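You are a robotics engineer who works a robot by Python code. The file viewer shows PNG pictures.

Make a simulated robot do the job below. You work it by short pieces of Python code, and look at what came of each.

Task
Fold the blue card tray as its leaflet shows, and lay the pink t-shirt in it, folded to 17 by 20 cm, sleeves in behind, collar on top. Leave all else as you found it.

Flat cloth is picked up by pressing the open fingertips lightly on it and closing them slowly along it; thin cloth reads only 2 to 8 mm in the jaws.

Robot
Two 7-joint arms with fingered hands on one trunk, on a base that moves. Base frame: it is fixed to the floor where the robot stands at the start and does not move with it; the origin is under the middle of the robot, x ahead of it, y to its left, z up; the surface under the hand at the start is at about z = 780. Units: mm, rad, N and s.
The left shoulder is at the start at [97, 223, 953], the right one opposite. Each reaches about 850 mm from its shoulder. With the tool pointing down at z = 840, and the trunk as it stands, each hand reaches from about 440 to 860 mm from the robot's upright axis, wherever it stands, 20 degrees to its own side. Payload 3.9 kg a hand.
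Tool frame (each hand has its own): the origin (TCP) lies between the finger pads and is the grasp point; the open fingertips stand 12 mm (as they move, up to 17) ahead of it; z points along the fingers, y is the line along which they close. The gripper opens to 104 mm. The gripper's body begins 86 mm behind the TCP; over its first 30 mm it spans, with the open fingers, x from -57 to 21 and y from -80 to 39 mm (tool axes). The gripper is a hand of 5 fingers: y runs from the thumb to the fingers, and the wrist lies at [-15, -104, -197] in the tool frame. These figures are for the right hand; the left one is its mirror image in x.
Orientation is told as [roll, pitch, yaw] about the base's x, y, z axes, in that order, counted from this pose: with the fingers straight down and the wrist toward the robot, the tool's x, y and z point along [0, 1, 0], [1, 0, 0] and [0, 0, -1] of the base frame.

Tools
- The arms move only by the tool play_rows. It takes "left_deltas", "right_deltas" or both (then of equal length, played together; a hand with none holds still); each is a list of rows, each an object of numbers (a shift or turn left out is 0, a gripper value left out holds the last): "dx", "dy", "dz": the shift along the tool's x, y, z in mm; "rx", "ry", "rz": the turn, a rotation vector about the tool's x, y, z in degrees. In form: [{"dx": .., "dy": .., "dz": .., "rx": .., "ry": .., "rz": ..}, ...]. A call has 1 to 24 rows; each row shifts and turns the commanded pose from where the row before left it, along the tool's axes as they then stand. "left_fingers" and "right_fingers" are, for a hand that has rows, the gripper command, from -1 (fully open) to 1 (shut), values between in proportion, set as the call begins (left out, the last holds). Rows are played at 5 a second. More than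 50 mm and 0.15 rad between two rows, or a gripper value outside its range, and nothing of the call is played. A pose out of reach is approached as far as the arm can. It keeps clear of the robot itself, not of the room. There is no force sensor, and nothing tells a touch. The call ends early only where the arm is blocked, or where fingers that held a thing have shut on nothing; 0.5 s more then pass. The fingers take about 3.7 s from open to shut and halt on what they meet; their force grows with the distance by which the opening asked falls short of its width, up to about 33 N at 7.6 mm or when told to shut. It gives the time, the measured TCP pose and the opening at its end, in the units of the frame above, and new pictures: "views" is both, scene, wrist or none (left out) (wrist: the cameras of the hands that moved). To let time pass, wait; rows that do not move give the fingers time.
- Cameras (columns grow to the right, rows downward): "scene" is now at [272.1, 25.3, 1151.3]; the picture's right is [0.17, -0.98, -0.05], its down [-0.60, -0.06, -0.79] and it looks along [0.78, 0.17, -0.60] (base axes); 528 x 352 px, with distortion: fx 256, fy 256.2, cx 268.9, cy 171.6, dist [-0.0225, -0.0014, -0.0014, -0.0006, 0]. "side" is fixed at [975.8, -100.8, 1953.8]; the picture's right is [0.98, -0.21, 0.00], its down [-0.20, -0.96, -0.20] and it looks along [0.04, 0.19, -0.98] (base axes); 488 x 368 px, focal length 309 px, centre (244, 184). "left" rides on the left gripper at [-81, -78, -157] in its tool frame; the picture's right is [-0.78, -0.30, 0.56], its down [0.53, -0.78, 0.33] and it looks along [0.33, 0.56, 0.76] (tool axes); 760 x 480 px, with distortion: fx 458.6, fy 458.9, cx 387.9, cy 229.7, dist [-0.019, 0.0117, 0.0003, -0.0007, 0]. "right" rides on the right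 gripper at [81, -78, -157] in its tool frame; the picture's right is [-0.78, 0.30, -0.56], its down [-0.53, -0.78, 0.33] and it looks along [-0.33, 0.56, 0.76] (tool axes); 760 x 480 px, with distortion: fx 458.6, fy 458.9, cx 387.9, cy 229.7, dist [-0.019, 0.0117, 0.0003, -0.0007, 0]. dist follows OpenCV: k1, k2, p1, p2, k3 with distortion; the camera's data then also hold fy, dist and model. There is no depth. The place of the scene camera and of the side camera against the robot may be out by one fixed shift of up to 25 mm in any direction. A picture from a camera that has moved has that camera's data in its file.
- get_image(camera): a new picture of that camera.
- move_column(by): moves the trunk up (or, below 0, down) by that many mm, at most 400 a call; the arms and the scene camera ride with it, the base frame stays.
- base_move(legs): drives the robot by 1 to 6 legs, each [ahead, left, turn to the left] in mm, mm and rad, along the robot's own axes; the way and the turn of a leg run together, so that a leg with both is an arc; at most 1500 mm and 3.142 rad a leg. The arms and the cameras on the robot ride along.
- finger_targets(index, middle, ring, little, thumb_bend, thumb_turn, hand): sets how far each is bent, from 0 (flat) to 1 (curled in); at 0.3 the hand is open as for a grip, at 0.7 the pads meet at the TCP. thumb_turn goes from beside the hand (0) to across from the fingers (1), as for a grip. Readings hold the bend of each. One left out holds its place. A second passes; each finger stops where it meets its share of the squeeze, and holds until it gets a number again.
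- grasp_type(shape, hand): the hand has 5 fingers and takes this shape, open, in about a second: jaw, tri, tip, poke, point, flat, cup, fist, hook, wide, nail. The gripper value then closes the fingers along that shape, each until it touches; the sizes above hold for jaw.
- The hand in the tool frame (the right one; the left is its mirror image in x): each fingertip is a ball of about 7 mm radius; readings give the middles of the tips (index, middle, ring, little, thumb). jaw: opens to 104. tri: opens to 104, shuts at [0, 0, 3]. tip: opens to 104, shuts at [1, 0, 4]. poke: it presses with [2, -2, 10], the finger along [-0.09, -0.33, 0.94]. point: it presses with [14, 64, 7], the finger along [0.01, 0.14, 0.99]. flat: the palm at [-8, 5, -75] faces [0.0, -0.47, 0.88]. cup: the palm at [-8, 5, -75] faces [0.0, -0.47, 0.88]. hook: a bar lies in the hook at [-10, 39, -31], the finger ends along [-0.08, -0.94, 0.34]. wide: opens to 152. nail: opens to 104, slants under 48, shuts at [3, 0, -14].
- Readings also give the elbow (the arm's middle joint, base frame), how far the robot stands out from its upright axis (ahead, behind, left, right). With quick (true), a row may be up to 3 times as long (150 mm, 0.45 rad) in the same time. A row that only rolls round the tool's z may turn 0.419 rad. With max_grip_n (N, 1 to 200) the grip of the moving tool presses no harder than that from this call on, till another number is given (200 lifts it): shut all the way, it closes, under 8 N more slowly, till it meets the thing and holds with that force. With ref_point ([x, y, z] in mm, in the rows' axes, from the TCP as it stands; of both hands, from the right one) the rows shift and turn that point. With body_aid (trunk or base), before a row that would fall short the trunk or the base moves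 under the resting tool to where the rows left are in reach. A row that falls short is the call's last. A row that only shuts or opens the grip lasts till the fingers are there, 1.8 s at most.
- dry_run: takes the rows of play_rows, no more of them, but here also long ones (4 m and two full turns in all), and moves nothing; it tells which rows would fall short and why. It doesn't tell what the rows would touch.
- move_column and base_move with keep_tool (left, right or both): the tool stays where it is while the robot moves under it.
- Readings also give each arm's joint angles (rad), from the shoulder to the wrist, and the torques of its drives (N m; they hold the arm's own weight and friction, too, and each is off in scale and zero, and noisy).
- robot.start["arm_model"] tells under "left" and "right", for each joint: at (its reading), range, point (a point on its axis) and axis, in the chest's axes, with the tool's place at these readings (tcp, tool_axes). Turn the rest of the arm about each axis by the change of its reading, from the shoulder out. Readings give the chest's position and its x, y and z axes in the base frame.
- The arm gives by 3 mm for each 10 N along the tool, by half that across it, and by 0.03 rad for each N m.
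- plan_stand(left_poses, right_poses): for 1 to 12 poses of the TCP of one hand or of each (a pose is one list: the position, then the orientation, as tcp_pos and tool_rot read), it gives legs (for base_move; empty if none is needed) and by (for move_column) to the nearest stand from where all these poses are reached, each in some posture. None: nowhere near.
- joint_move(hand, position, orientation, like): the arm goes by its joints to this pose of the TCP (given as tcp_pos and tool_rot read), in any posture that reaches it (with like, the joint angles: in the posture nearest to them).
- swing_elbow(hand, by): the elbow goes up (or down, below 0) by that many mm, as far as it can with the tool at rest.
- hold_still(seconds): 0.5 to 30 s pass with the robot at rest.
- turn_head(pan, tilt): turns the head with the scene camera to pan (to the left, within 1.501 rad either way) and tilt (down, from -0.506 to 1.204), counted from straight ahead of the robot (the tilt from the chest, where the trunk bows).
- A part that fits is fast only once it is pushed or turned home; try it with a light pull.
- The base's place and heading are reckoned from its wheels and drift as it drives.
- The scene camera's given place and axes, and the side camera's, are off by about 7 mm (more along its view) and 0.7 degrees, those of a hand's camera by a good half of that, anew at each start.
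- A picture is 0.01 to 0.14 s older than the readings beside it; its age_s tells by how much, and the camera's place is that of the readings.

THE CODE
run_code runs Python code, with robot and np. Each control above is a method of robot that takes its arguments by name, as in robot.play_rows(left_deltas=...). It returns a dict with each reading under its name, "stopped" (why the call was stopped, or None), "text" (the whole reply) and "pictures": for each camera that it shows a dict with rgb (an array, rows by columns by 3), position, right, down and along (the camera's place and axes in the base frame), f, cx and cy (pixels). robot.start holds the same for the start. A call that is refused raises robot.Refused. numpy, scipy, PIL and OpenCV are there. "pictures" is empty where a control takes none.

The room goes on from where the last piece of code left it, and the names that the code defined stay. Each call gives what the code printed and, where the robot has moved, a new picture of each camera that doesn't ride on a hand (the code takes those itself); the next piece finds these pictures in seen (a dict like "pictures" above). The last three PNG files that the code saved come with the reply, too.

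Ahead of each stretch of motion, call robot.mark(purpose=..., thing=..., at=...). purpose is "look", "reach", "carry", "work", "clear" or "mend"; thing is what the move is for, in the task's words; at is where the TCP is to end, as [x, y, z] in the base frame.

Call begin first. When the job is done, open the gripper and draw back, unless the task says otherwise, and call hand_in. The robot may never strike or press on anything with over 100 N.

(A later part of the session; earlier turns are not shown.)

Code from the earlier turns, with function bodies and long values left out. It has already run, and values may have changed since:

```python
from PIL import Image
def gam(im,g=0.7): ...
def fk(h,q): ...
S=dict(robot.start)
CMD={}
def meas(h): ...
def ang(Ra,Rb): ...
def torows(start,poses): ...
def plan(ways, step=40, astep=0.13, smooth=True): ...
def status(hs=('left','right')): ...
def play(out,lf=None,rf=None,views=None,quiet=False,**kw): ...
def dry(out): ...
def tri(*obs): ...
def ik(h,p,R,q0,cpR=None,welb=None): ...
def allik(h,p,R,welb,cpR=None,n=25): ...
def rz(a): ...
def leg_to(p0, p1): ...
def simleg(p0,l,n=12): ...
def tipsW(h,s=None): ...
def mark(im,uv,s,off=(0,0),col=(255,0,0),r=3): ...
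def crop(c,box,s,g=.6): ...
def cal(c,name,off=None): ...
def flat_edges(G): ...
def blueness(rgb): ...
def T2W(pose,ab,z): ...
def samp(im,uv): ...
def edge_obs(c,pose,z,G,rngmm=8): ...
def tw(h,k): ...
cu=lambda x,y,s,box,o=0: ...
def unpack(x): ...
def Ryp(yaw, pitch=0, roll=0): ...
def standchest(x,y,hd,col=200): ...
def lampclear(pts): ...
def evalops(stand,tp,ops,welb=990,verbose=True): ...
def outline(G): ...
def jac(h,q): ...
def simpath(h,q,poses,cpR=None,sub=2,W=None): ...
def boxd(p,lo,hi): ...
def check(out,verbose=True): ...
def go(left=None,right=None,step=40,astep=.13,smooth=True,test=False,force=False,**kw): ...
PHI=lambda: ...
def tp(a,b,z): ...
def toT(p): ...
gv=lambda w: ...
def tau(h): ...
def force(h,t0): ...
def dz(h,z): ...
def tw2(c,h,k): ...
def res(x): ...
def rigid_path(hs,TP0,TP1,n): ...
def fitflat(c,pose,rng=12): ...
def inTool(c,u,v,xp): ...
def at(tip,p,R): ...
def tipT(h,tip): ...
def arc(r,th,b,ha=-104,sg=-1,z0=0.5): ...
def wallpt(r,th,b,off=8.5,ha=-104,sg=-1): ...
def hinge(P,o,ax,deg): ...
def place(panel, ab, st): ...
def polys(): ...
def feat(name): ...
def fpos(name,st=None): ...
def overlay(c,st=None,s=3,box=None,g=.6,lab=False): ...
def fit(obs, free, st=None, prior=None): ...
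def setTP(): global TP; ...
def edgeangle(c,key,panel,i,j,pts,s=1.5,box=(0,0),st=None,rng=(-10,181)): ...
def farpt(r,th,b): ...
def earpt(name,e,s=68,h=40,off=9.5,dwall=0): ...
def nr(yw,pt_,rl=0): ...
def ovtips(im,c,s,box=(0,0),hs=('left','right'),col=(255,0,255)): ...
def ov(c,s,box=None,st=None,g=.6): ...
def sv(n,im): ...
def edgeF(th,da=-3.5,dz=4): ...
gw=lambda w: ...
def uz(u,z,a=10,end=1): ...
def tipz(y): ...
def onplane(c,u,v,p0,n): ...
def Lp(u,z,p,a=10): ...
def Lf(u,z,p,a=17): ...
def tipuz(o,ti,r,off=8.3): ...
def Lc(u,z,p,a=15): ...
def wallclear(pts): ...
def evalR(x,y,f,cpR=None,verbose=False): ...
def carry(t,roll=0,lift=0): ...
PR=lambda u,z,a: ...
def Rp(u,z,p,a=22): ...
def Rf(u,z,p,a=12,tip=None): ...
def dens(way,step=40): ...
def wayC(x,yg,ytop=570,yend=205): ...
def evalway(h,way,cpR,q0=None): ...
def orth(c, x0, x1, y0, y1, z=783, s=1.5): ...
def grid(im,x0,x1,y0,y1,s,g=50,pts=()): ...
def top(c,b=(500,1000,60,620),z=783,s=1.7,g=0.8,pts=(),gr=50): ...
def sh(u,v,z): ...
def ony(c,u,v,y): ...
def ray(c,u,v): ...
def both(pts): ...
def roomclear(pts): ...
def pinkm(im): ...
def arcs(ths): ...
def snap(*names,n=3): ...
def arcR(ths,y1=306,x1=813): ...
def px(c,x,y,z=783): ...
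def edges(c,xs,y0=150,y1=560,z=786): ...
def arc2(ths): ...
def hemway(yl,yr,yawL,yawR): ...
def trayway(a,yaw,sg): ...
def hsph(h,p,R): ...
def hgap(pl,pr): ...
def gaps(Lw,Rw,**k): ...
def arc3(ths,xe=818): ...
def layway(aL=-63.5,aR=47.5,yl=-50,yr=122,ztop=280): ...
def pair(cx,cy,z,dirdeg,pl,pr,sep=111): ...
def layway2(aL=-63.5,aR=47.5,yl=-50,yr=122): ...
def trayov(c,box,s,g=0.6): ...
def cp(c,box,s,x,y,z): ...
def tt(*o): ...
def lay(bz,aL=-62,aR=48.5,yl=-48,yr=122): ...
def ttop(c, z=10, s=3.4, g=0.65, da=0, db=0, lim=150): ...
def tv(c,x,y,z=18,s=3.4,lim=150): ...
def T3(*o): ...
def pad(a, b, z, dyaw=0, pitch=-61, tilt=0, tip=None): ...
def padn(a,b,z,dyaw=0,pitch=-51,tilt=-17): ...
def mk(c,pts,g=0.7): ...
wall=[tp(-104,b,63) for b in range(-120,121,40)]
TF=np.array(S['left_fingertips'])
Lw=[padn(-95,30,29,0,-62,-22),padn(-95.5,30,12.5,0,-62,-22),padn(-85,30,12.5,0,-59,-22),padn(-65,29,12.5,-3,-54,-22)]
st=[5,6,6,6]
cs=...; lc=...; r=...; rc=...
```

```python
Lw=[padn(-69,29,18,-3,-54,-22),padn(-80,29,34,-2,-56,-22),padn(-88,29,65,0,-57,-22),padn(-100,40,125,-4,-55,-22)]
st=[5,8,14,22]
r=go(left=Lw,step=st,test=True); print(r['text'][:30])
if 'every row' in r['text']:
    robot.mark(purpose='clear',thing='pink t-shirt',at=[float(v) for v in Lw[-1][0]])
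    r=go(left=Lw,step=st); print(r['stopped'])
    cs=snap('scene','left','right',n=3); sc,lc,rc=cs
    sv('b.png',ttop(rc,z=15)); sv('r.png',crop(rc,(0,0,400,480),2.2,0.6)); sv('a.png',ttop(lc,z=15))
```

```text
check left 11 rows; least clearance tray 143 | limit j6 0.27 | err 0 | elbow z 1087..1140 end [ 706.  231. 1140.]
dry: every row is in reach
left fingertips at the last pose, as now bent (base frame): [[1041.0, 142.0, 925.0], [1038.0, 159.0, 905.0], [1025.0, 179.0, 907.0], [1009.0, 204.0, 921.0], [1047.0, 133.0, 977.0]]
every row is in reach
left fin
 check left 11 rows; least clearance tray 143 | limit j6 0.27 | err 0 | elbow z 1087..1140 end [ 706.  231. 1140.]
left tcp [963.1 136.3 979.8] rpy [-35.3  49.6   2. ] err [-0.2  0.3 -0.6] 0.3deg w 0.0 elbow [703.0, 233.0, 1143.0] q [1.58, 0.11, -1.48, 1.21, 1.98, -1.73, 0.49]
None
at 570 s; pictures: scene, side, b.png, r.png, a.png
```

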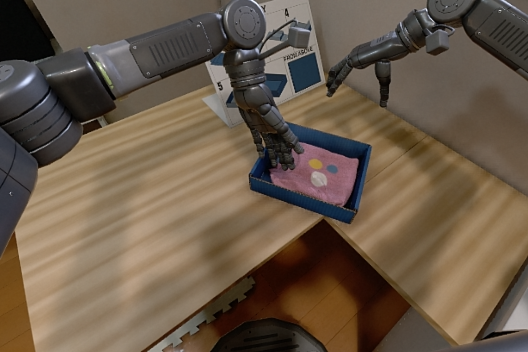

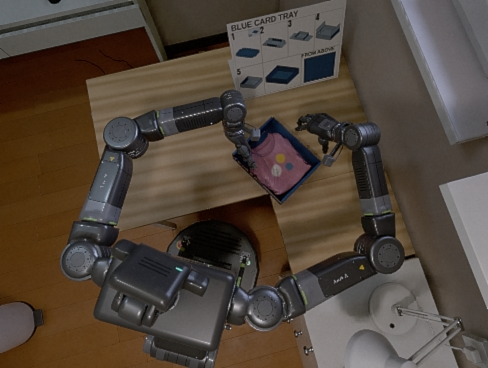

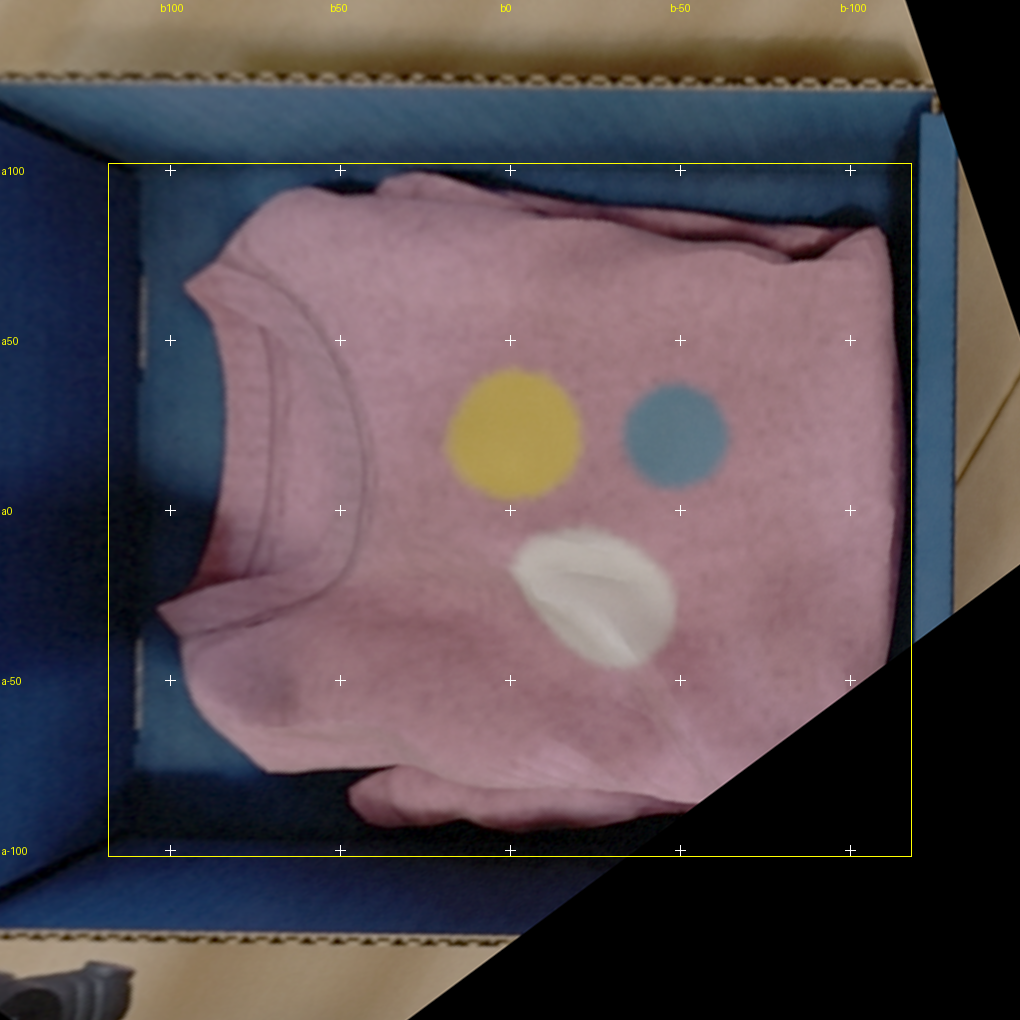

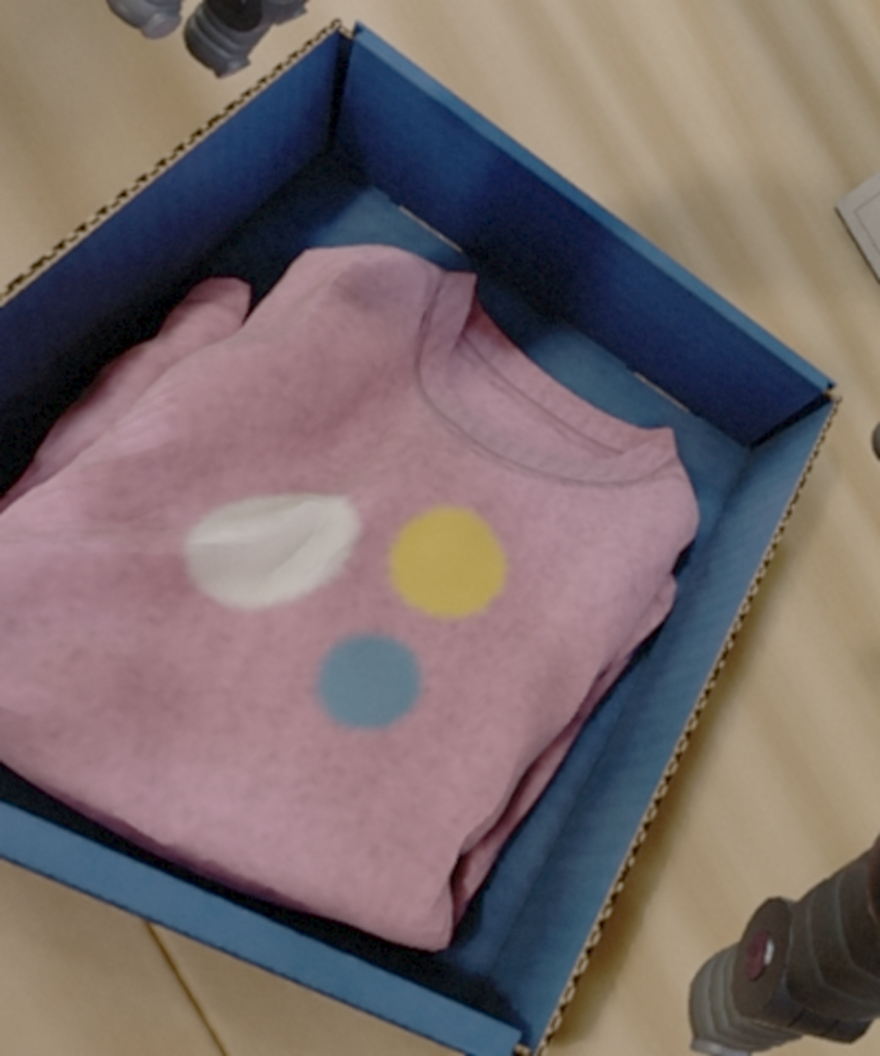

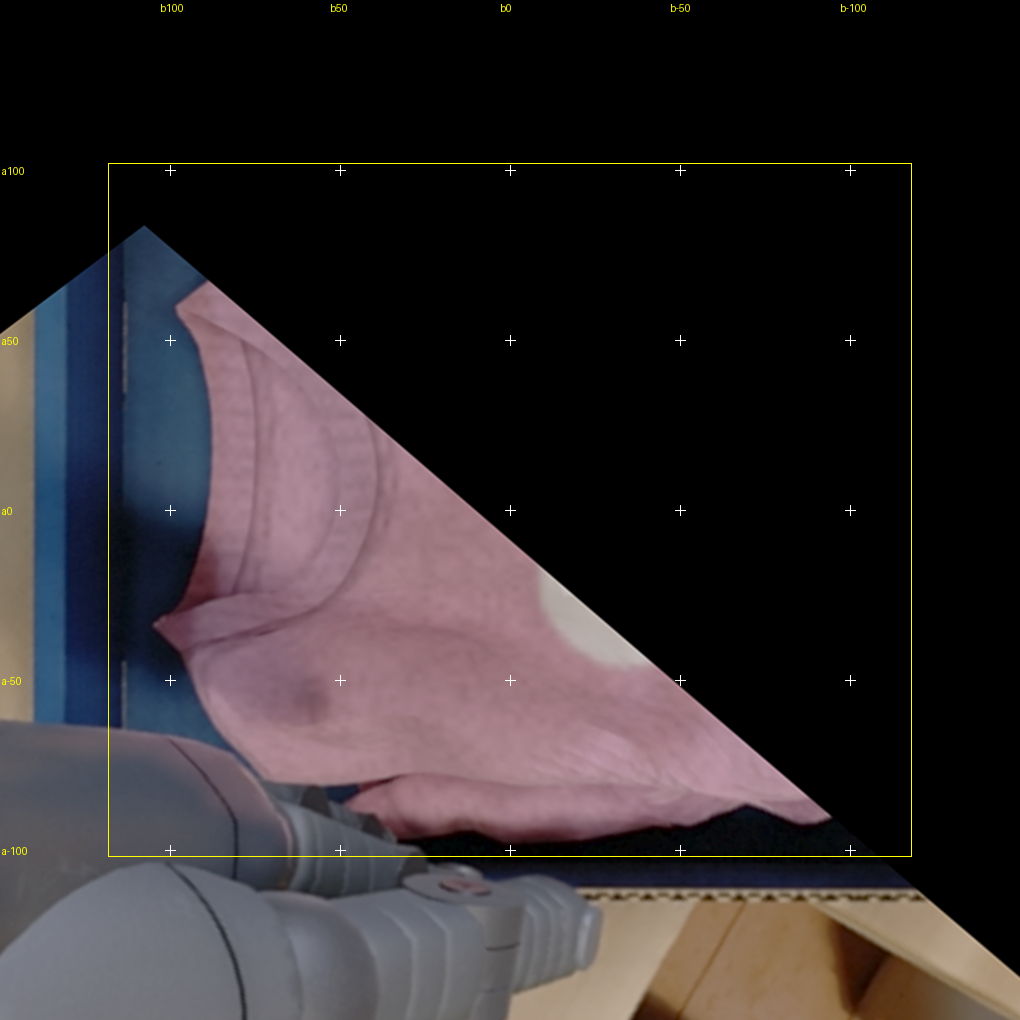

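```python
Lw=[padn(-95,12,78,0,-60,-19),padn(-97.5,4,40,1,-62,-18),padn(-98.5,3,12,1,-62,-18),padn(-88,3,12,1,-58,-18),padn(-66,3,12,0,-49,-18)]
for w in Lw: print(np.round(toT(w[0]+TF@w[1].T),1).tolist())
st=[20,14,8,6,6]
r=go(left=Lw,step=st,test=True); print(r['text'][:30])
if 'every row' in r['text']:
    robot.mark(purpose='work',thing='pink t-shirt',at=[float(v) for v in Lw[-1][0]])
    r=go(left=Lw,step=st); print(r['stopped'],S['left_bend'])
    print(np.round(toT(tipsW('left')),1).tolist())
    cs=snap('scene','left','right',n=2); sc,lc,rc=cs
    sv('b.png',ttop(rc,z=15)); sv('r.png',crop(rc,(0,0,400,480),2.2,0.6)); sv('a.png',ttop(lc,z=15))
```

```text
[[-98.5, -4.7, 95.2], [-95.0, 12.0, 78.0], [-96.1, 36.7, 80.6], [-94.8, 65.8, 95.7], [-96.8, -17.9, 146.9]]
[[-100.3, -13.0, 57.0], [-97.5, 4.0, 40.0], [-98.6, 28.6, 43.0], [-97.0, 57.5, 58.6], [-96.8, -27.1, 108.4]]
[[-101.3, -14.0, 29.0], [-98.5, 3.0, 12.0], [-99.6, 27.6, 15.0], [-98.0, 56.5, 30.6], [-97.8, -28.1, 80.4]]
[[-91.5, -14.1, 28.8], [-88.0, 3.0, 12.0], [-89.9, 27.6, 15.0], [-89.9, 56.4, 30.6], [-91.2, -28.2, 80.3]]
[[-71.5, -14.3, 28.1], [-66.0, 3.0, 12.0], [-69.1, 27.5, 14.6], [-72.3, 56.3, 30.0], [-78.3, -28.5, 79.1]]
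 check left 15 rows; least clearance tray 142 | limit j6 0.29 | err 0 | elbow z 1092..1137 end [ 734.  211. 1094.]
dry: every row is in reach
left fingertips at the last pose, as now bent (base frame): [[1091.0, 129.0, 810.0], [1088.0, 148.0, 793.0], [1072.0, 166.0, 795.0], [1053.0, 187.0, 812.0], [1096.0, 115.0, 861.0]]
every row is in reach
left fin
 check left 15 rows; least clearance tray 142 | limit j6 0.29 | err 0 | elbow z 1092..1137 end [ 734.  211. 1094.]
left tcp [1011.2  109.   860.3] rpy [-26.6  45.9  14.2] err [-0.9  0.5 -0.2] 0.2deg w 0.0 elbow [730.0, 213.0, 1092.0] q [1.43, 0.01, -1.61, 1.17, 1.78, -1.45, 0.56]
None [0.0, 0.0, 0.01, 0.0, 0.7, 0.0]
[[-69.9, -13.8, 27.7], [-66.8, 3.8, 11.1], [-69.6, 28.0, 14.3], [-72.8, 56.9, 29.7], [-78.9, -27.8, 79.0]]
at 577 s; pictures: scene, side, b.png, r.png, a.png
```

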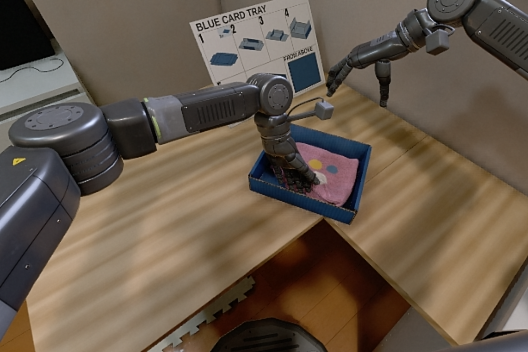

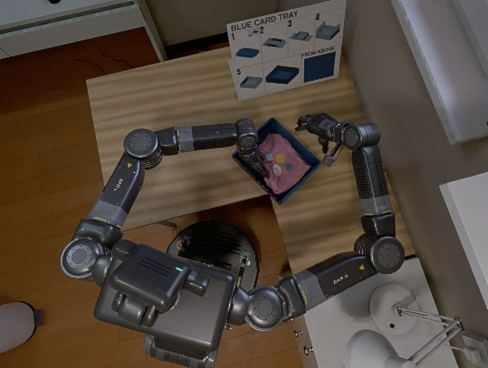

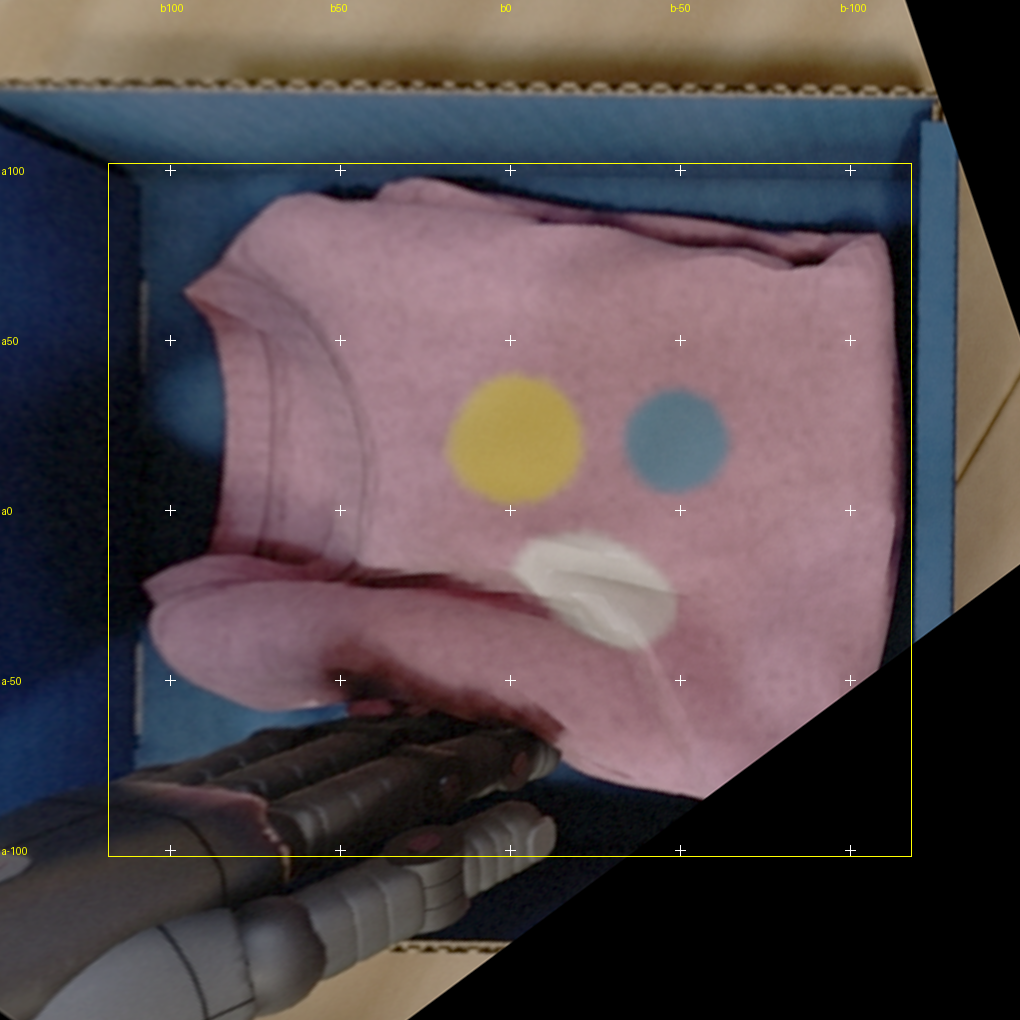

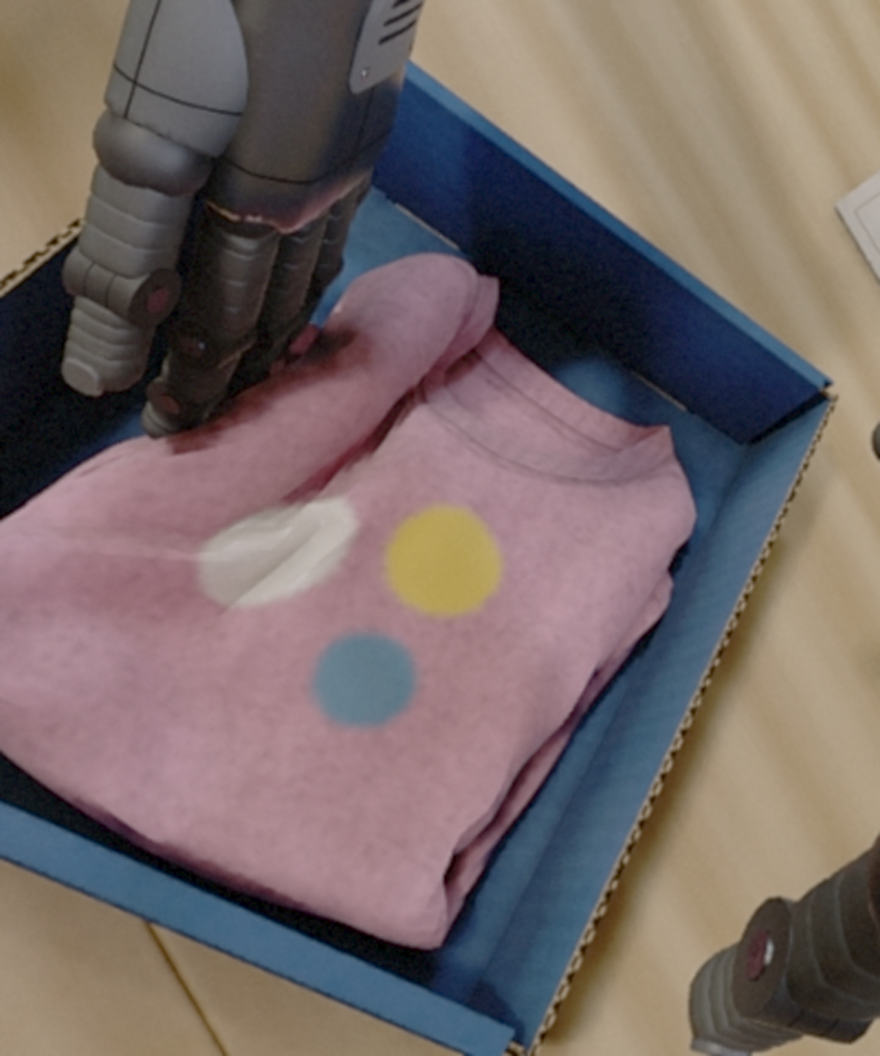

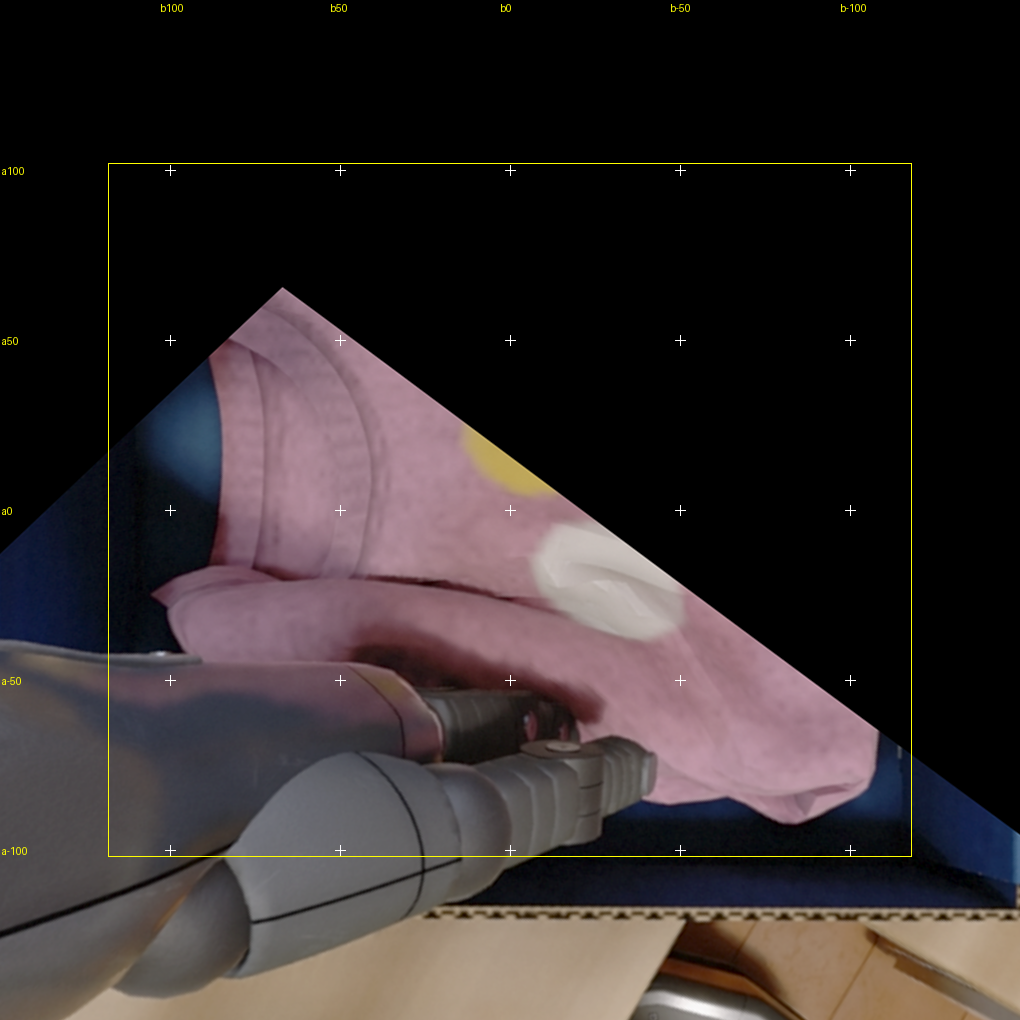

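```python
Lw=[padn(-69,3,19,0,-50,-18),padn(-80,3,36,0,-54,-18),padn(-90,5,66,0,-56,-19),padn(-105,35,130,-4,-52,-21)]
st=[5,8,14,24]
r=go(left=Lw,step=st,test=True); print(r['text'][:30])
if 'every row' in r['text']:
    robot.mark(purpose='clear',thing='pink t-shirt',at=[float(v) for v in Lw[-1][0]])
    r=go(left=Lw,step=st); print(r['stopped'])
    cs=snap('scene','left','right',n=3); sc,lc,rc=cs
    sv('b.png',ttop(rc,z=15)); sv('r.png',crop(rc,(0,0,400,480),2.2,0.6)); sv('a.png',ttop(lc,z=15))
```

```text
check left 11 rows; least clearance tray 151 | limit j6 0.34 | err 0 | elbow z 1093..1146 end [ 693.  236. 1146.]
dry: every row is in reach
left fingertips at the last pose, as now bent (base frame): [[1044.0, 136.0, 929.0], [1037.0, 152.0, 910.0], [1024.0, 172.0, 912.0], [1007.0, 196.0, 927.0], [1044.0, 124.0, 981.0]]
every row is in reach
left fin
 check left 11 rows; least clearance tray 151 | limit j6 0.34 | err 0 | elbow z 1093..1146 end [ 693.  236. 1146.]
left tcp [959.6 125.  980.9] rpy [-31.8  47.3   5.4] err [-0.4  0.3 -0.9] 0.2deg w 0.0 elbow [690.0, 239.0, 1148.0] q [1.6, 0.15, -1.49, 1.33, 1.97, -1.66, 0.56]
None
at 584 s; pictures: scene, side, b.png, r.png, a.png
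```

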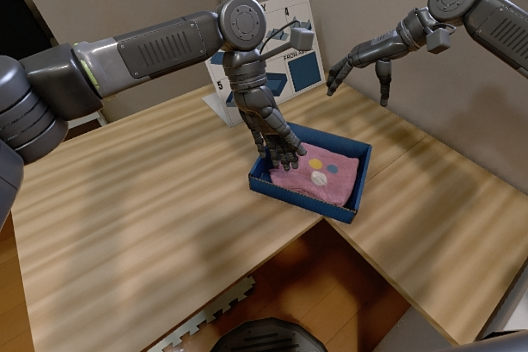

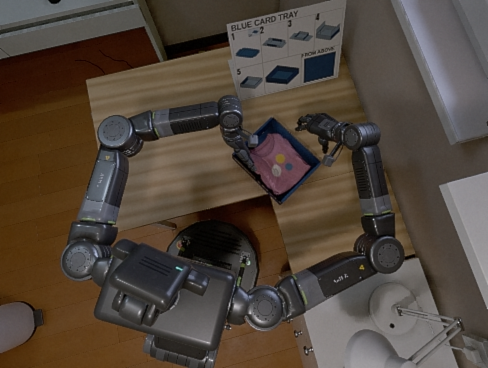

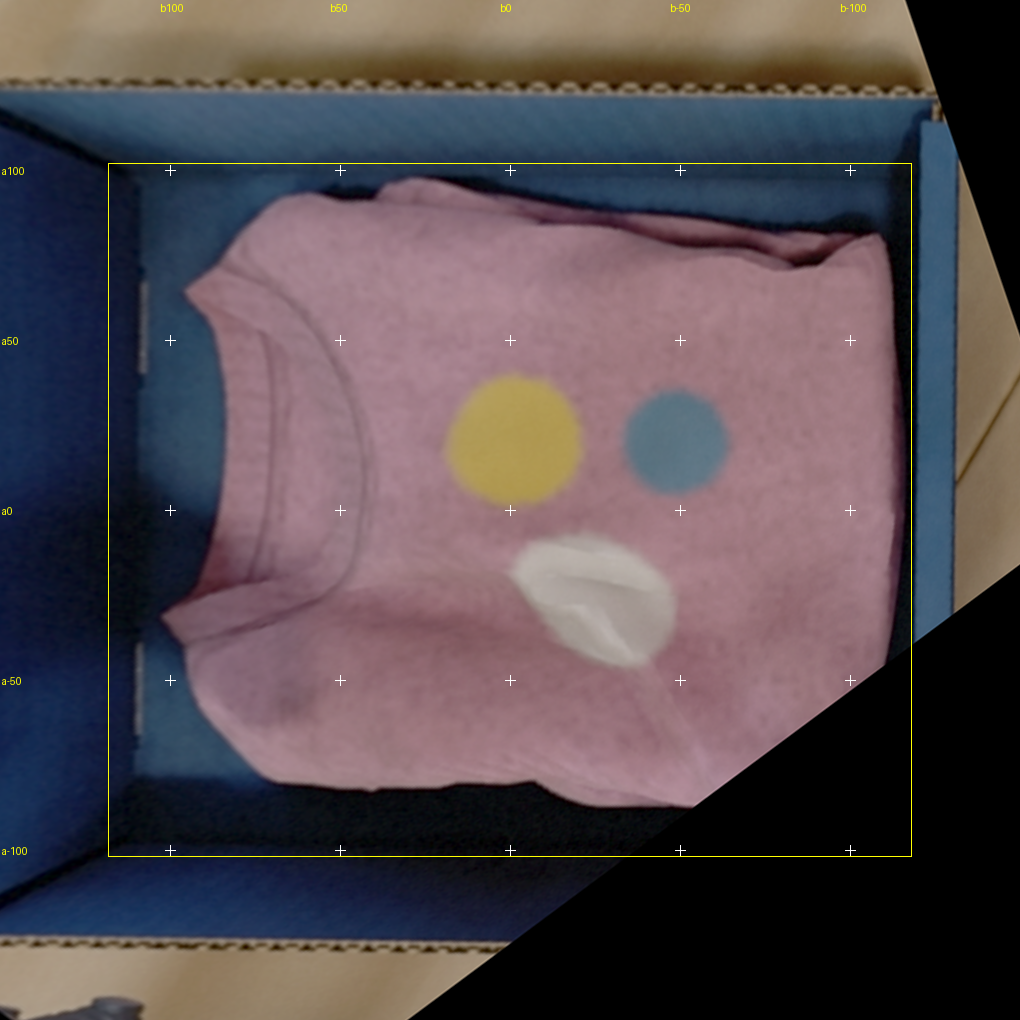

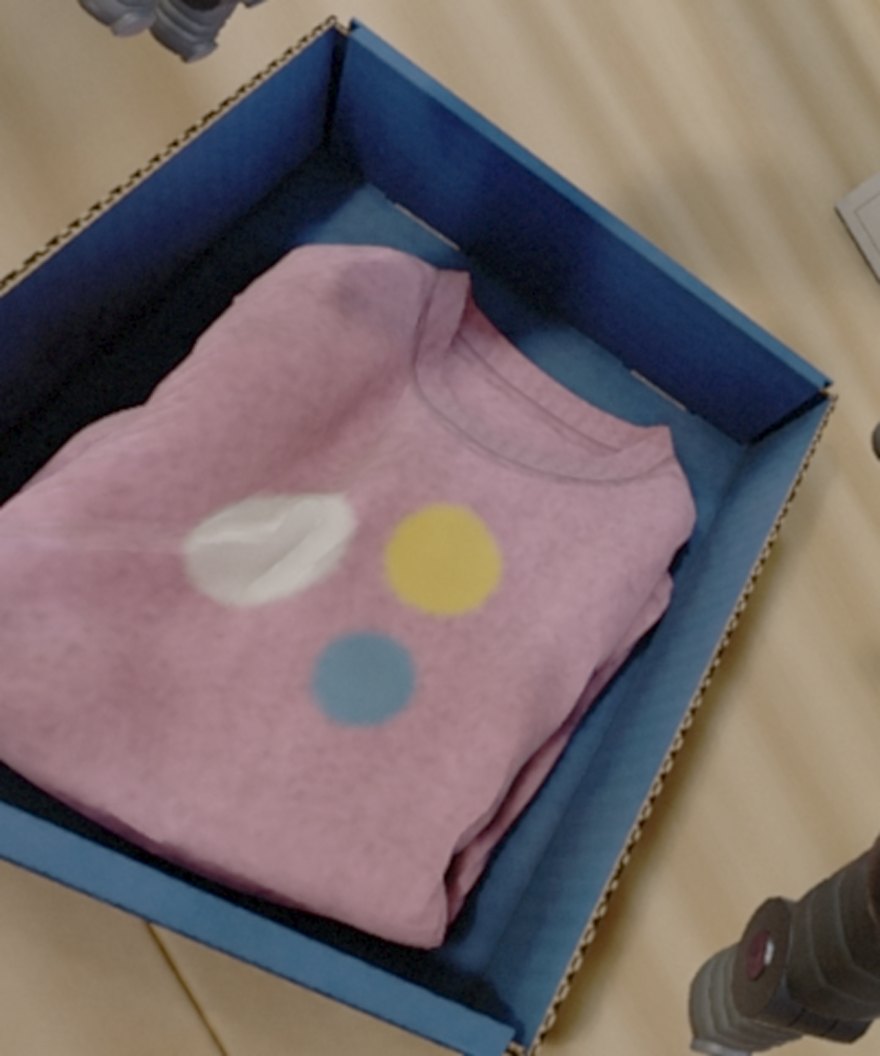

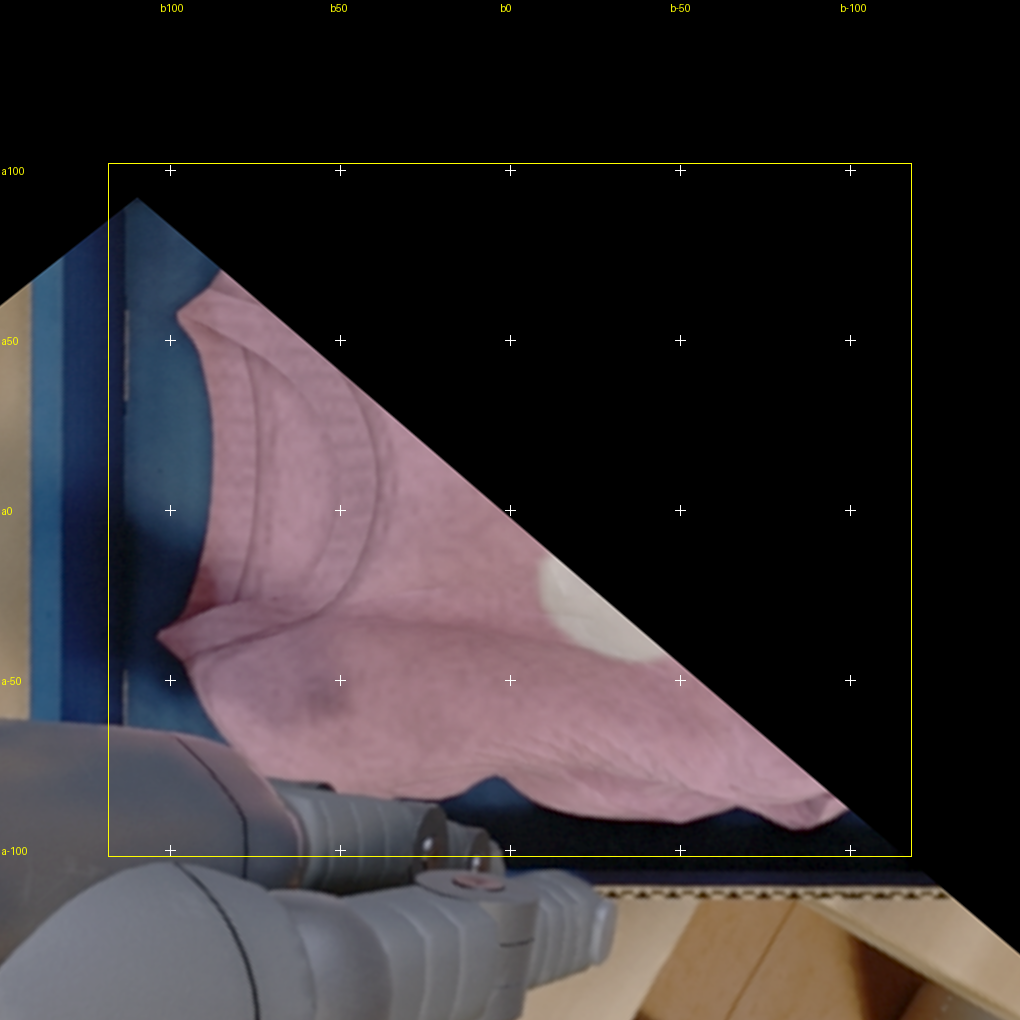

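```python
cs=snap('scene','left','right','side',n=4); sc,lc,rc,sd=cs
print(np.round(toT(np.array([lc['position'],rc['position']]))))
print('near tip',T3(tv(lc,157,636,15),tv(rc,162,617,15)),'far tip',T3(tv(lc,177,314,15),tv(rc,184,292,15)))
print('white tip',T3(tv(lc,650,658,15),tv(rc,645,662,15)))
def dotc(c,col,p0,rad=30):
    u0,v0=px(c,*p0); im=c['rgb'].astype(float); H_,W_2=im.shape[:2]; yy,xx=np.mgrid[:H_,:W_2]
    m=((xx-u0)**2+(yy-v0)**2<rad**2)&col(im); return (c,xx[m].mean(),yy[m].mean())
blue=lambda im:(im[...,2]>im[...,0]*1.1); yel=lambda im:(im[...,1]>im[...,2]*1.25)
print('blue',T3(dotc(rc,blue,tp(20,-50,26),40),dotc(sc,blue,tp(20,-52,26),9)),'yellow',T3(dotc(rc,yel,tp(20,-4,26),45),dotc(sc,yel,tp(20,-4,26),11)))
TF=np.array(S['left_fingertips']); TM=TF[1].copy()
for pitch in (-25,-32,-40):
    Lw=[padn(-40,-30,105,-4,pitch-8,-22),padn(12,-72,55,-4,pitch,-22),padn(12,-75,25,-4,pitch,-22),padn(12,-93,25,-4,pitch,-22),padn(10,-92,60,-4,pitch,-22)]
    print(pitch,np.round(toT(Lw[3][0]+TF@Lw[3][1].T)).tolist(), min(int(hgap(q,CMD['right'])) for q in Lw))
    check(plan({'left':Lw},20,.13,True))
```

```text
[[-109.   31.  380.]
 [   7. -136.  364.]]
near tip (array([-33.8, 106.5,   7. ]), array([1.9, 1.9])) far tip (array([ 64. , 100.8,   5.3]), array([2., 2.]))
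white tip (array([-44.2, -40.6,  18.3]), array([0.1, 0.1]))
blue (array([ 20. , -48.1,  19. ]), array([2.1, 2.1])) yellow (array([19.9, -2.3, 19.3]), array([1.6, 1.6]))
-25 [[4.0, -110.0, 42.0], [12.0, -93.0, 25.0], [7.0, -69.0, 25.0], [-4.0, -40.0, 35.0], [-23.0, -121.0, 86.0]] 89
 check left 16 rows; least clearance tray 131 | limit j2 0.31 | err 0 | elbow z 1078..1145 end [ 759.  198. 1097.]
-32 [[5.0, -110.0, 43.0], [12.0, -93.0, 25.0], [8.0, -69.0, 25.0], [-0.0, -39.0, 37.0], [-18.0, -120.0, 89.0]] 64
 check left 15 rows; least clearance tray 143 | limit j2 0.23 | err 0 | elbow z 1085..1145 end [ 779.  185. 1103.]
-40 [[6.0, -110.0, 43.0], [12.0, -93.0, 25.0], [9.0, -69.0, 26.0], [4.0, -39.0, 39.0], [-10.0, -119.0, 92.0]] 40
 check left 15 rows; least clearance tray 151 | limit j2 0.11 | err 0 | elbow z 1093..1147 end [ 809.  160. 1111.]
at 589 s; pictures: none, as the robot has not moved
```

```python
pt=-30
Lw=[padn(-50,-25,105,-4,-41,-22),padn(2,-66,58,-4,pt,-22),padn(6,-70,22.5,-4,pt,-22)]
Lw2=[padn(6,-90,22.5,-4,pt,-22)]
r=go(left=Lw+Lw2,step=[28,24,9,4],test=True); print(r['text'][:30])
if 'every row' in r['text']:
    robot.mark(purpose='reach',thing='pink t-shirt',at=[float(v) for v in Lw[-1][0]])
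    r=go(left=Lw,step=[28,24,9]); print(r['stopped'],S['left_bend'])
    print(np.round(toT(tipsW('left')),1).tolist())
    cs=snap('scene','left','right',n=2); sc,lc,rc=cs
    sv('b.png',ttop(rc,z=15)); sv('r.png',crop(rc,(0,0,400,480),2.2,0.6)); sv('l.png',gam(lc['rgb'],0.6))
```

```text
check left 17 rows; least clearance tray 137 | limit j2 0.28 | err 0 | elbow z 1081..1145 end [ 770.  186. 1081.]
dry: every row is in reach
left fingertips at the last pose, as now bent (base frame): [[1203.0, 92.0, 820.0], [1199.0, 110.0, 803.0], [1183.0, 128.0, 803.0], [1158.0, 147.0, 815.0], [1189.0, 71.0, 867.0]]
every row is in reach
left fin
 check left 12 rows; least clearance tray 137 | limit j2 0.32 | err 0 | elbow z 1081..1145 end [ 758.  195. 1081.]
left tcp [1098.4   78.9  840.8] rpy [-24.9  27.7  17.9] err [-0.5  0.  -1.2] 0.1deg w 0.0 elbow [755.0, 195.0, 1081.0] q [1.4, -0.08, -1.62, 1.19, 1.6, -1.13, 0.64]
None [0.0, 0.0, 0.01, 0.0, 0.7, 0.0]
[[-1.7, -87.0, 38.5], [5.5, -69.8, 21.2], [1.1, -45.6, 21.4], [-7.6, -16.0, 32.7], [-25.6, -97.3, 84.6]]
at 595 s; pictures: scene, side, b.png, r.png, l.png
```

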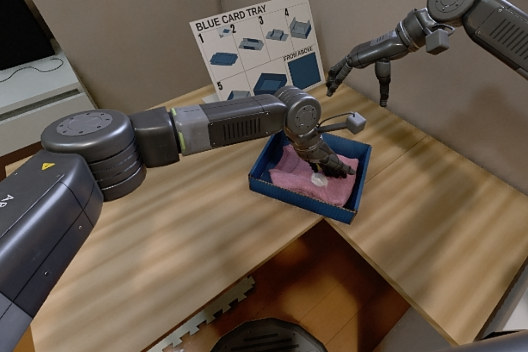

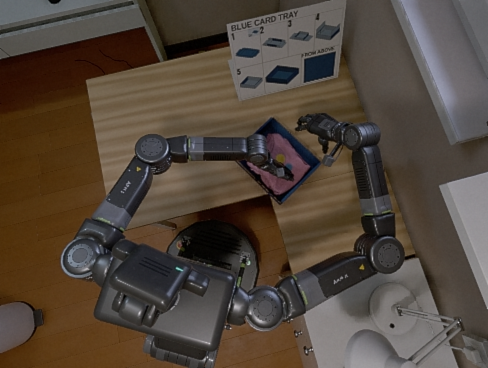

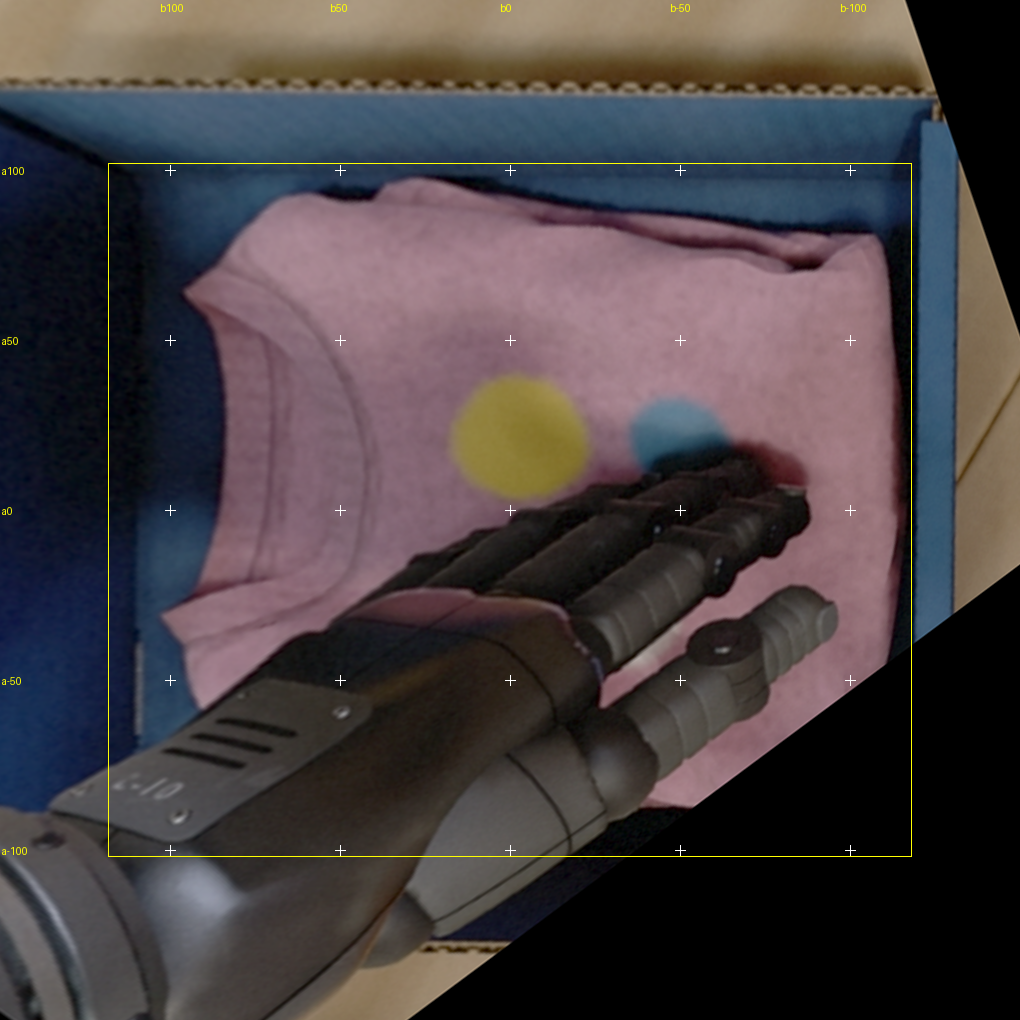

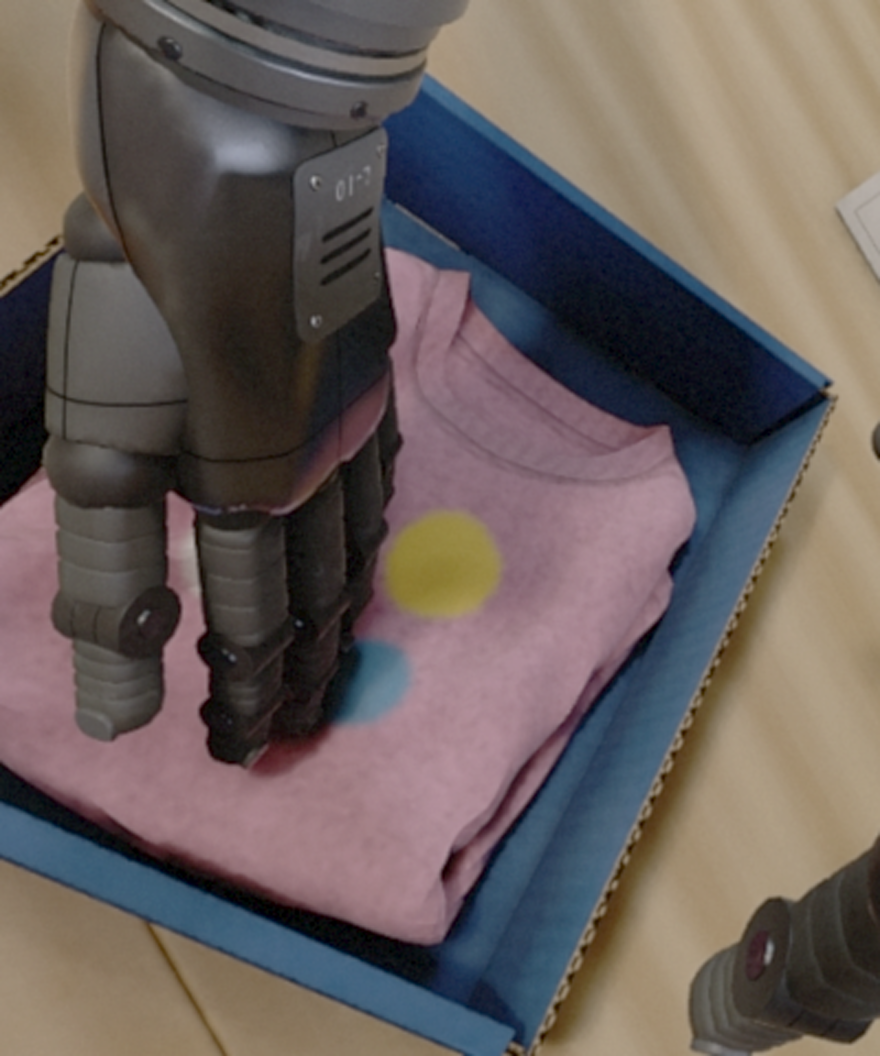

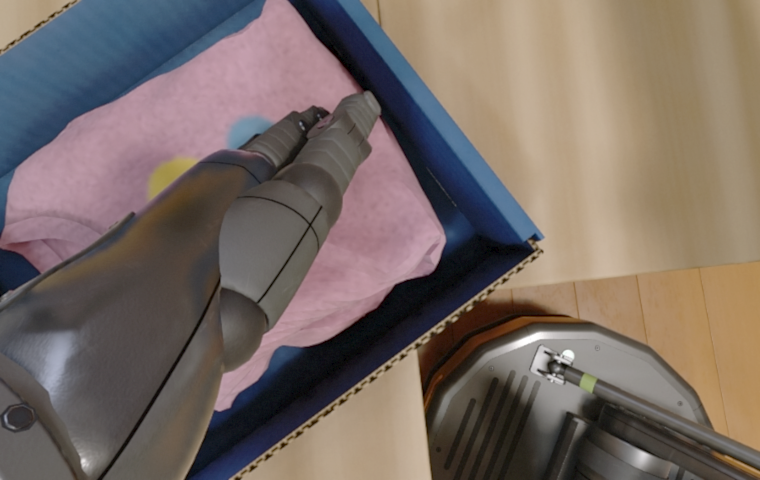

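```python
robot.mark(purpose='work',thing='pink t-shirt',at=[float(v) for v in Lw2[-1][0]])
r=go(left=Lw2,step=4); print(r['stopped'],S['left_bend'])
print(np.round(toT(tipsW('left')),1).tolist())
cs=snap('scene','left','right',n=2); sc,lc,rc=cs
sv('b.png',ttop(rc,z=15)); sv('r.png',crop(rc,(0,0,400,480),2.2,0.6)); sv('l.png',gam(lc['rgb'],0.6))
```

```text
check left 5 rows; least clearance tray 137 | limit j2 0.28 | err 0 | elbow z 1081..1081 end [ 770.  186. 1081.]
left tcp [1109.2   63.1  840.2] rpy [-24.9  27.8  18. ] err [-0.9  0.8 -1.8] 0.2deg w 0.0 elbow [766.0, 187.0, 1080.0] q [1.39, -0.12, -1.62, 1.17, 1.59, -1.12, 0.67]
None [0.0, 0.0, 0.01, 0.0, 0.7, 0.0]
[[-1.6, -105.9, 37.8], [5.6, -88.7, 20.5], [1.1, -64.5, 20.7], [-7.6, -35.0, 32.0], [-25.5, -116.3, 83.9]]
at 597 s; pictures: scene, side, b.png, r.png, l.png
```

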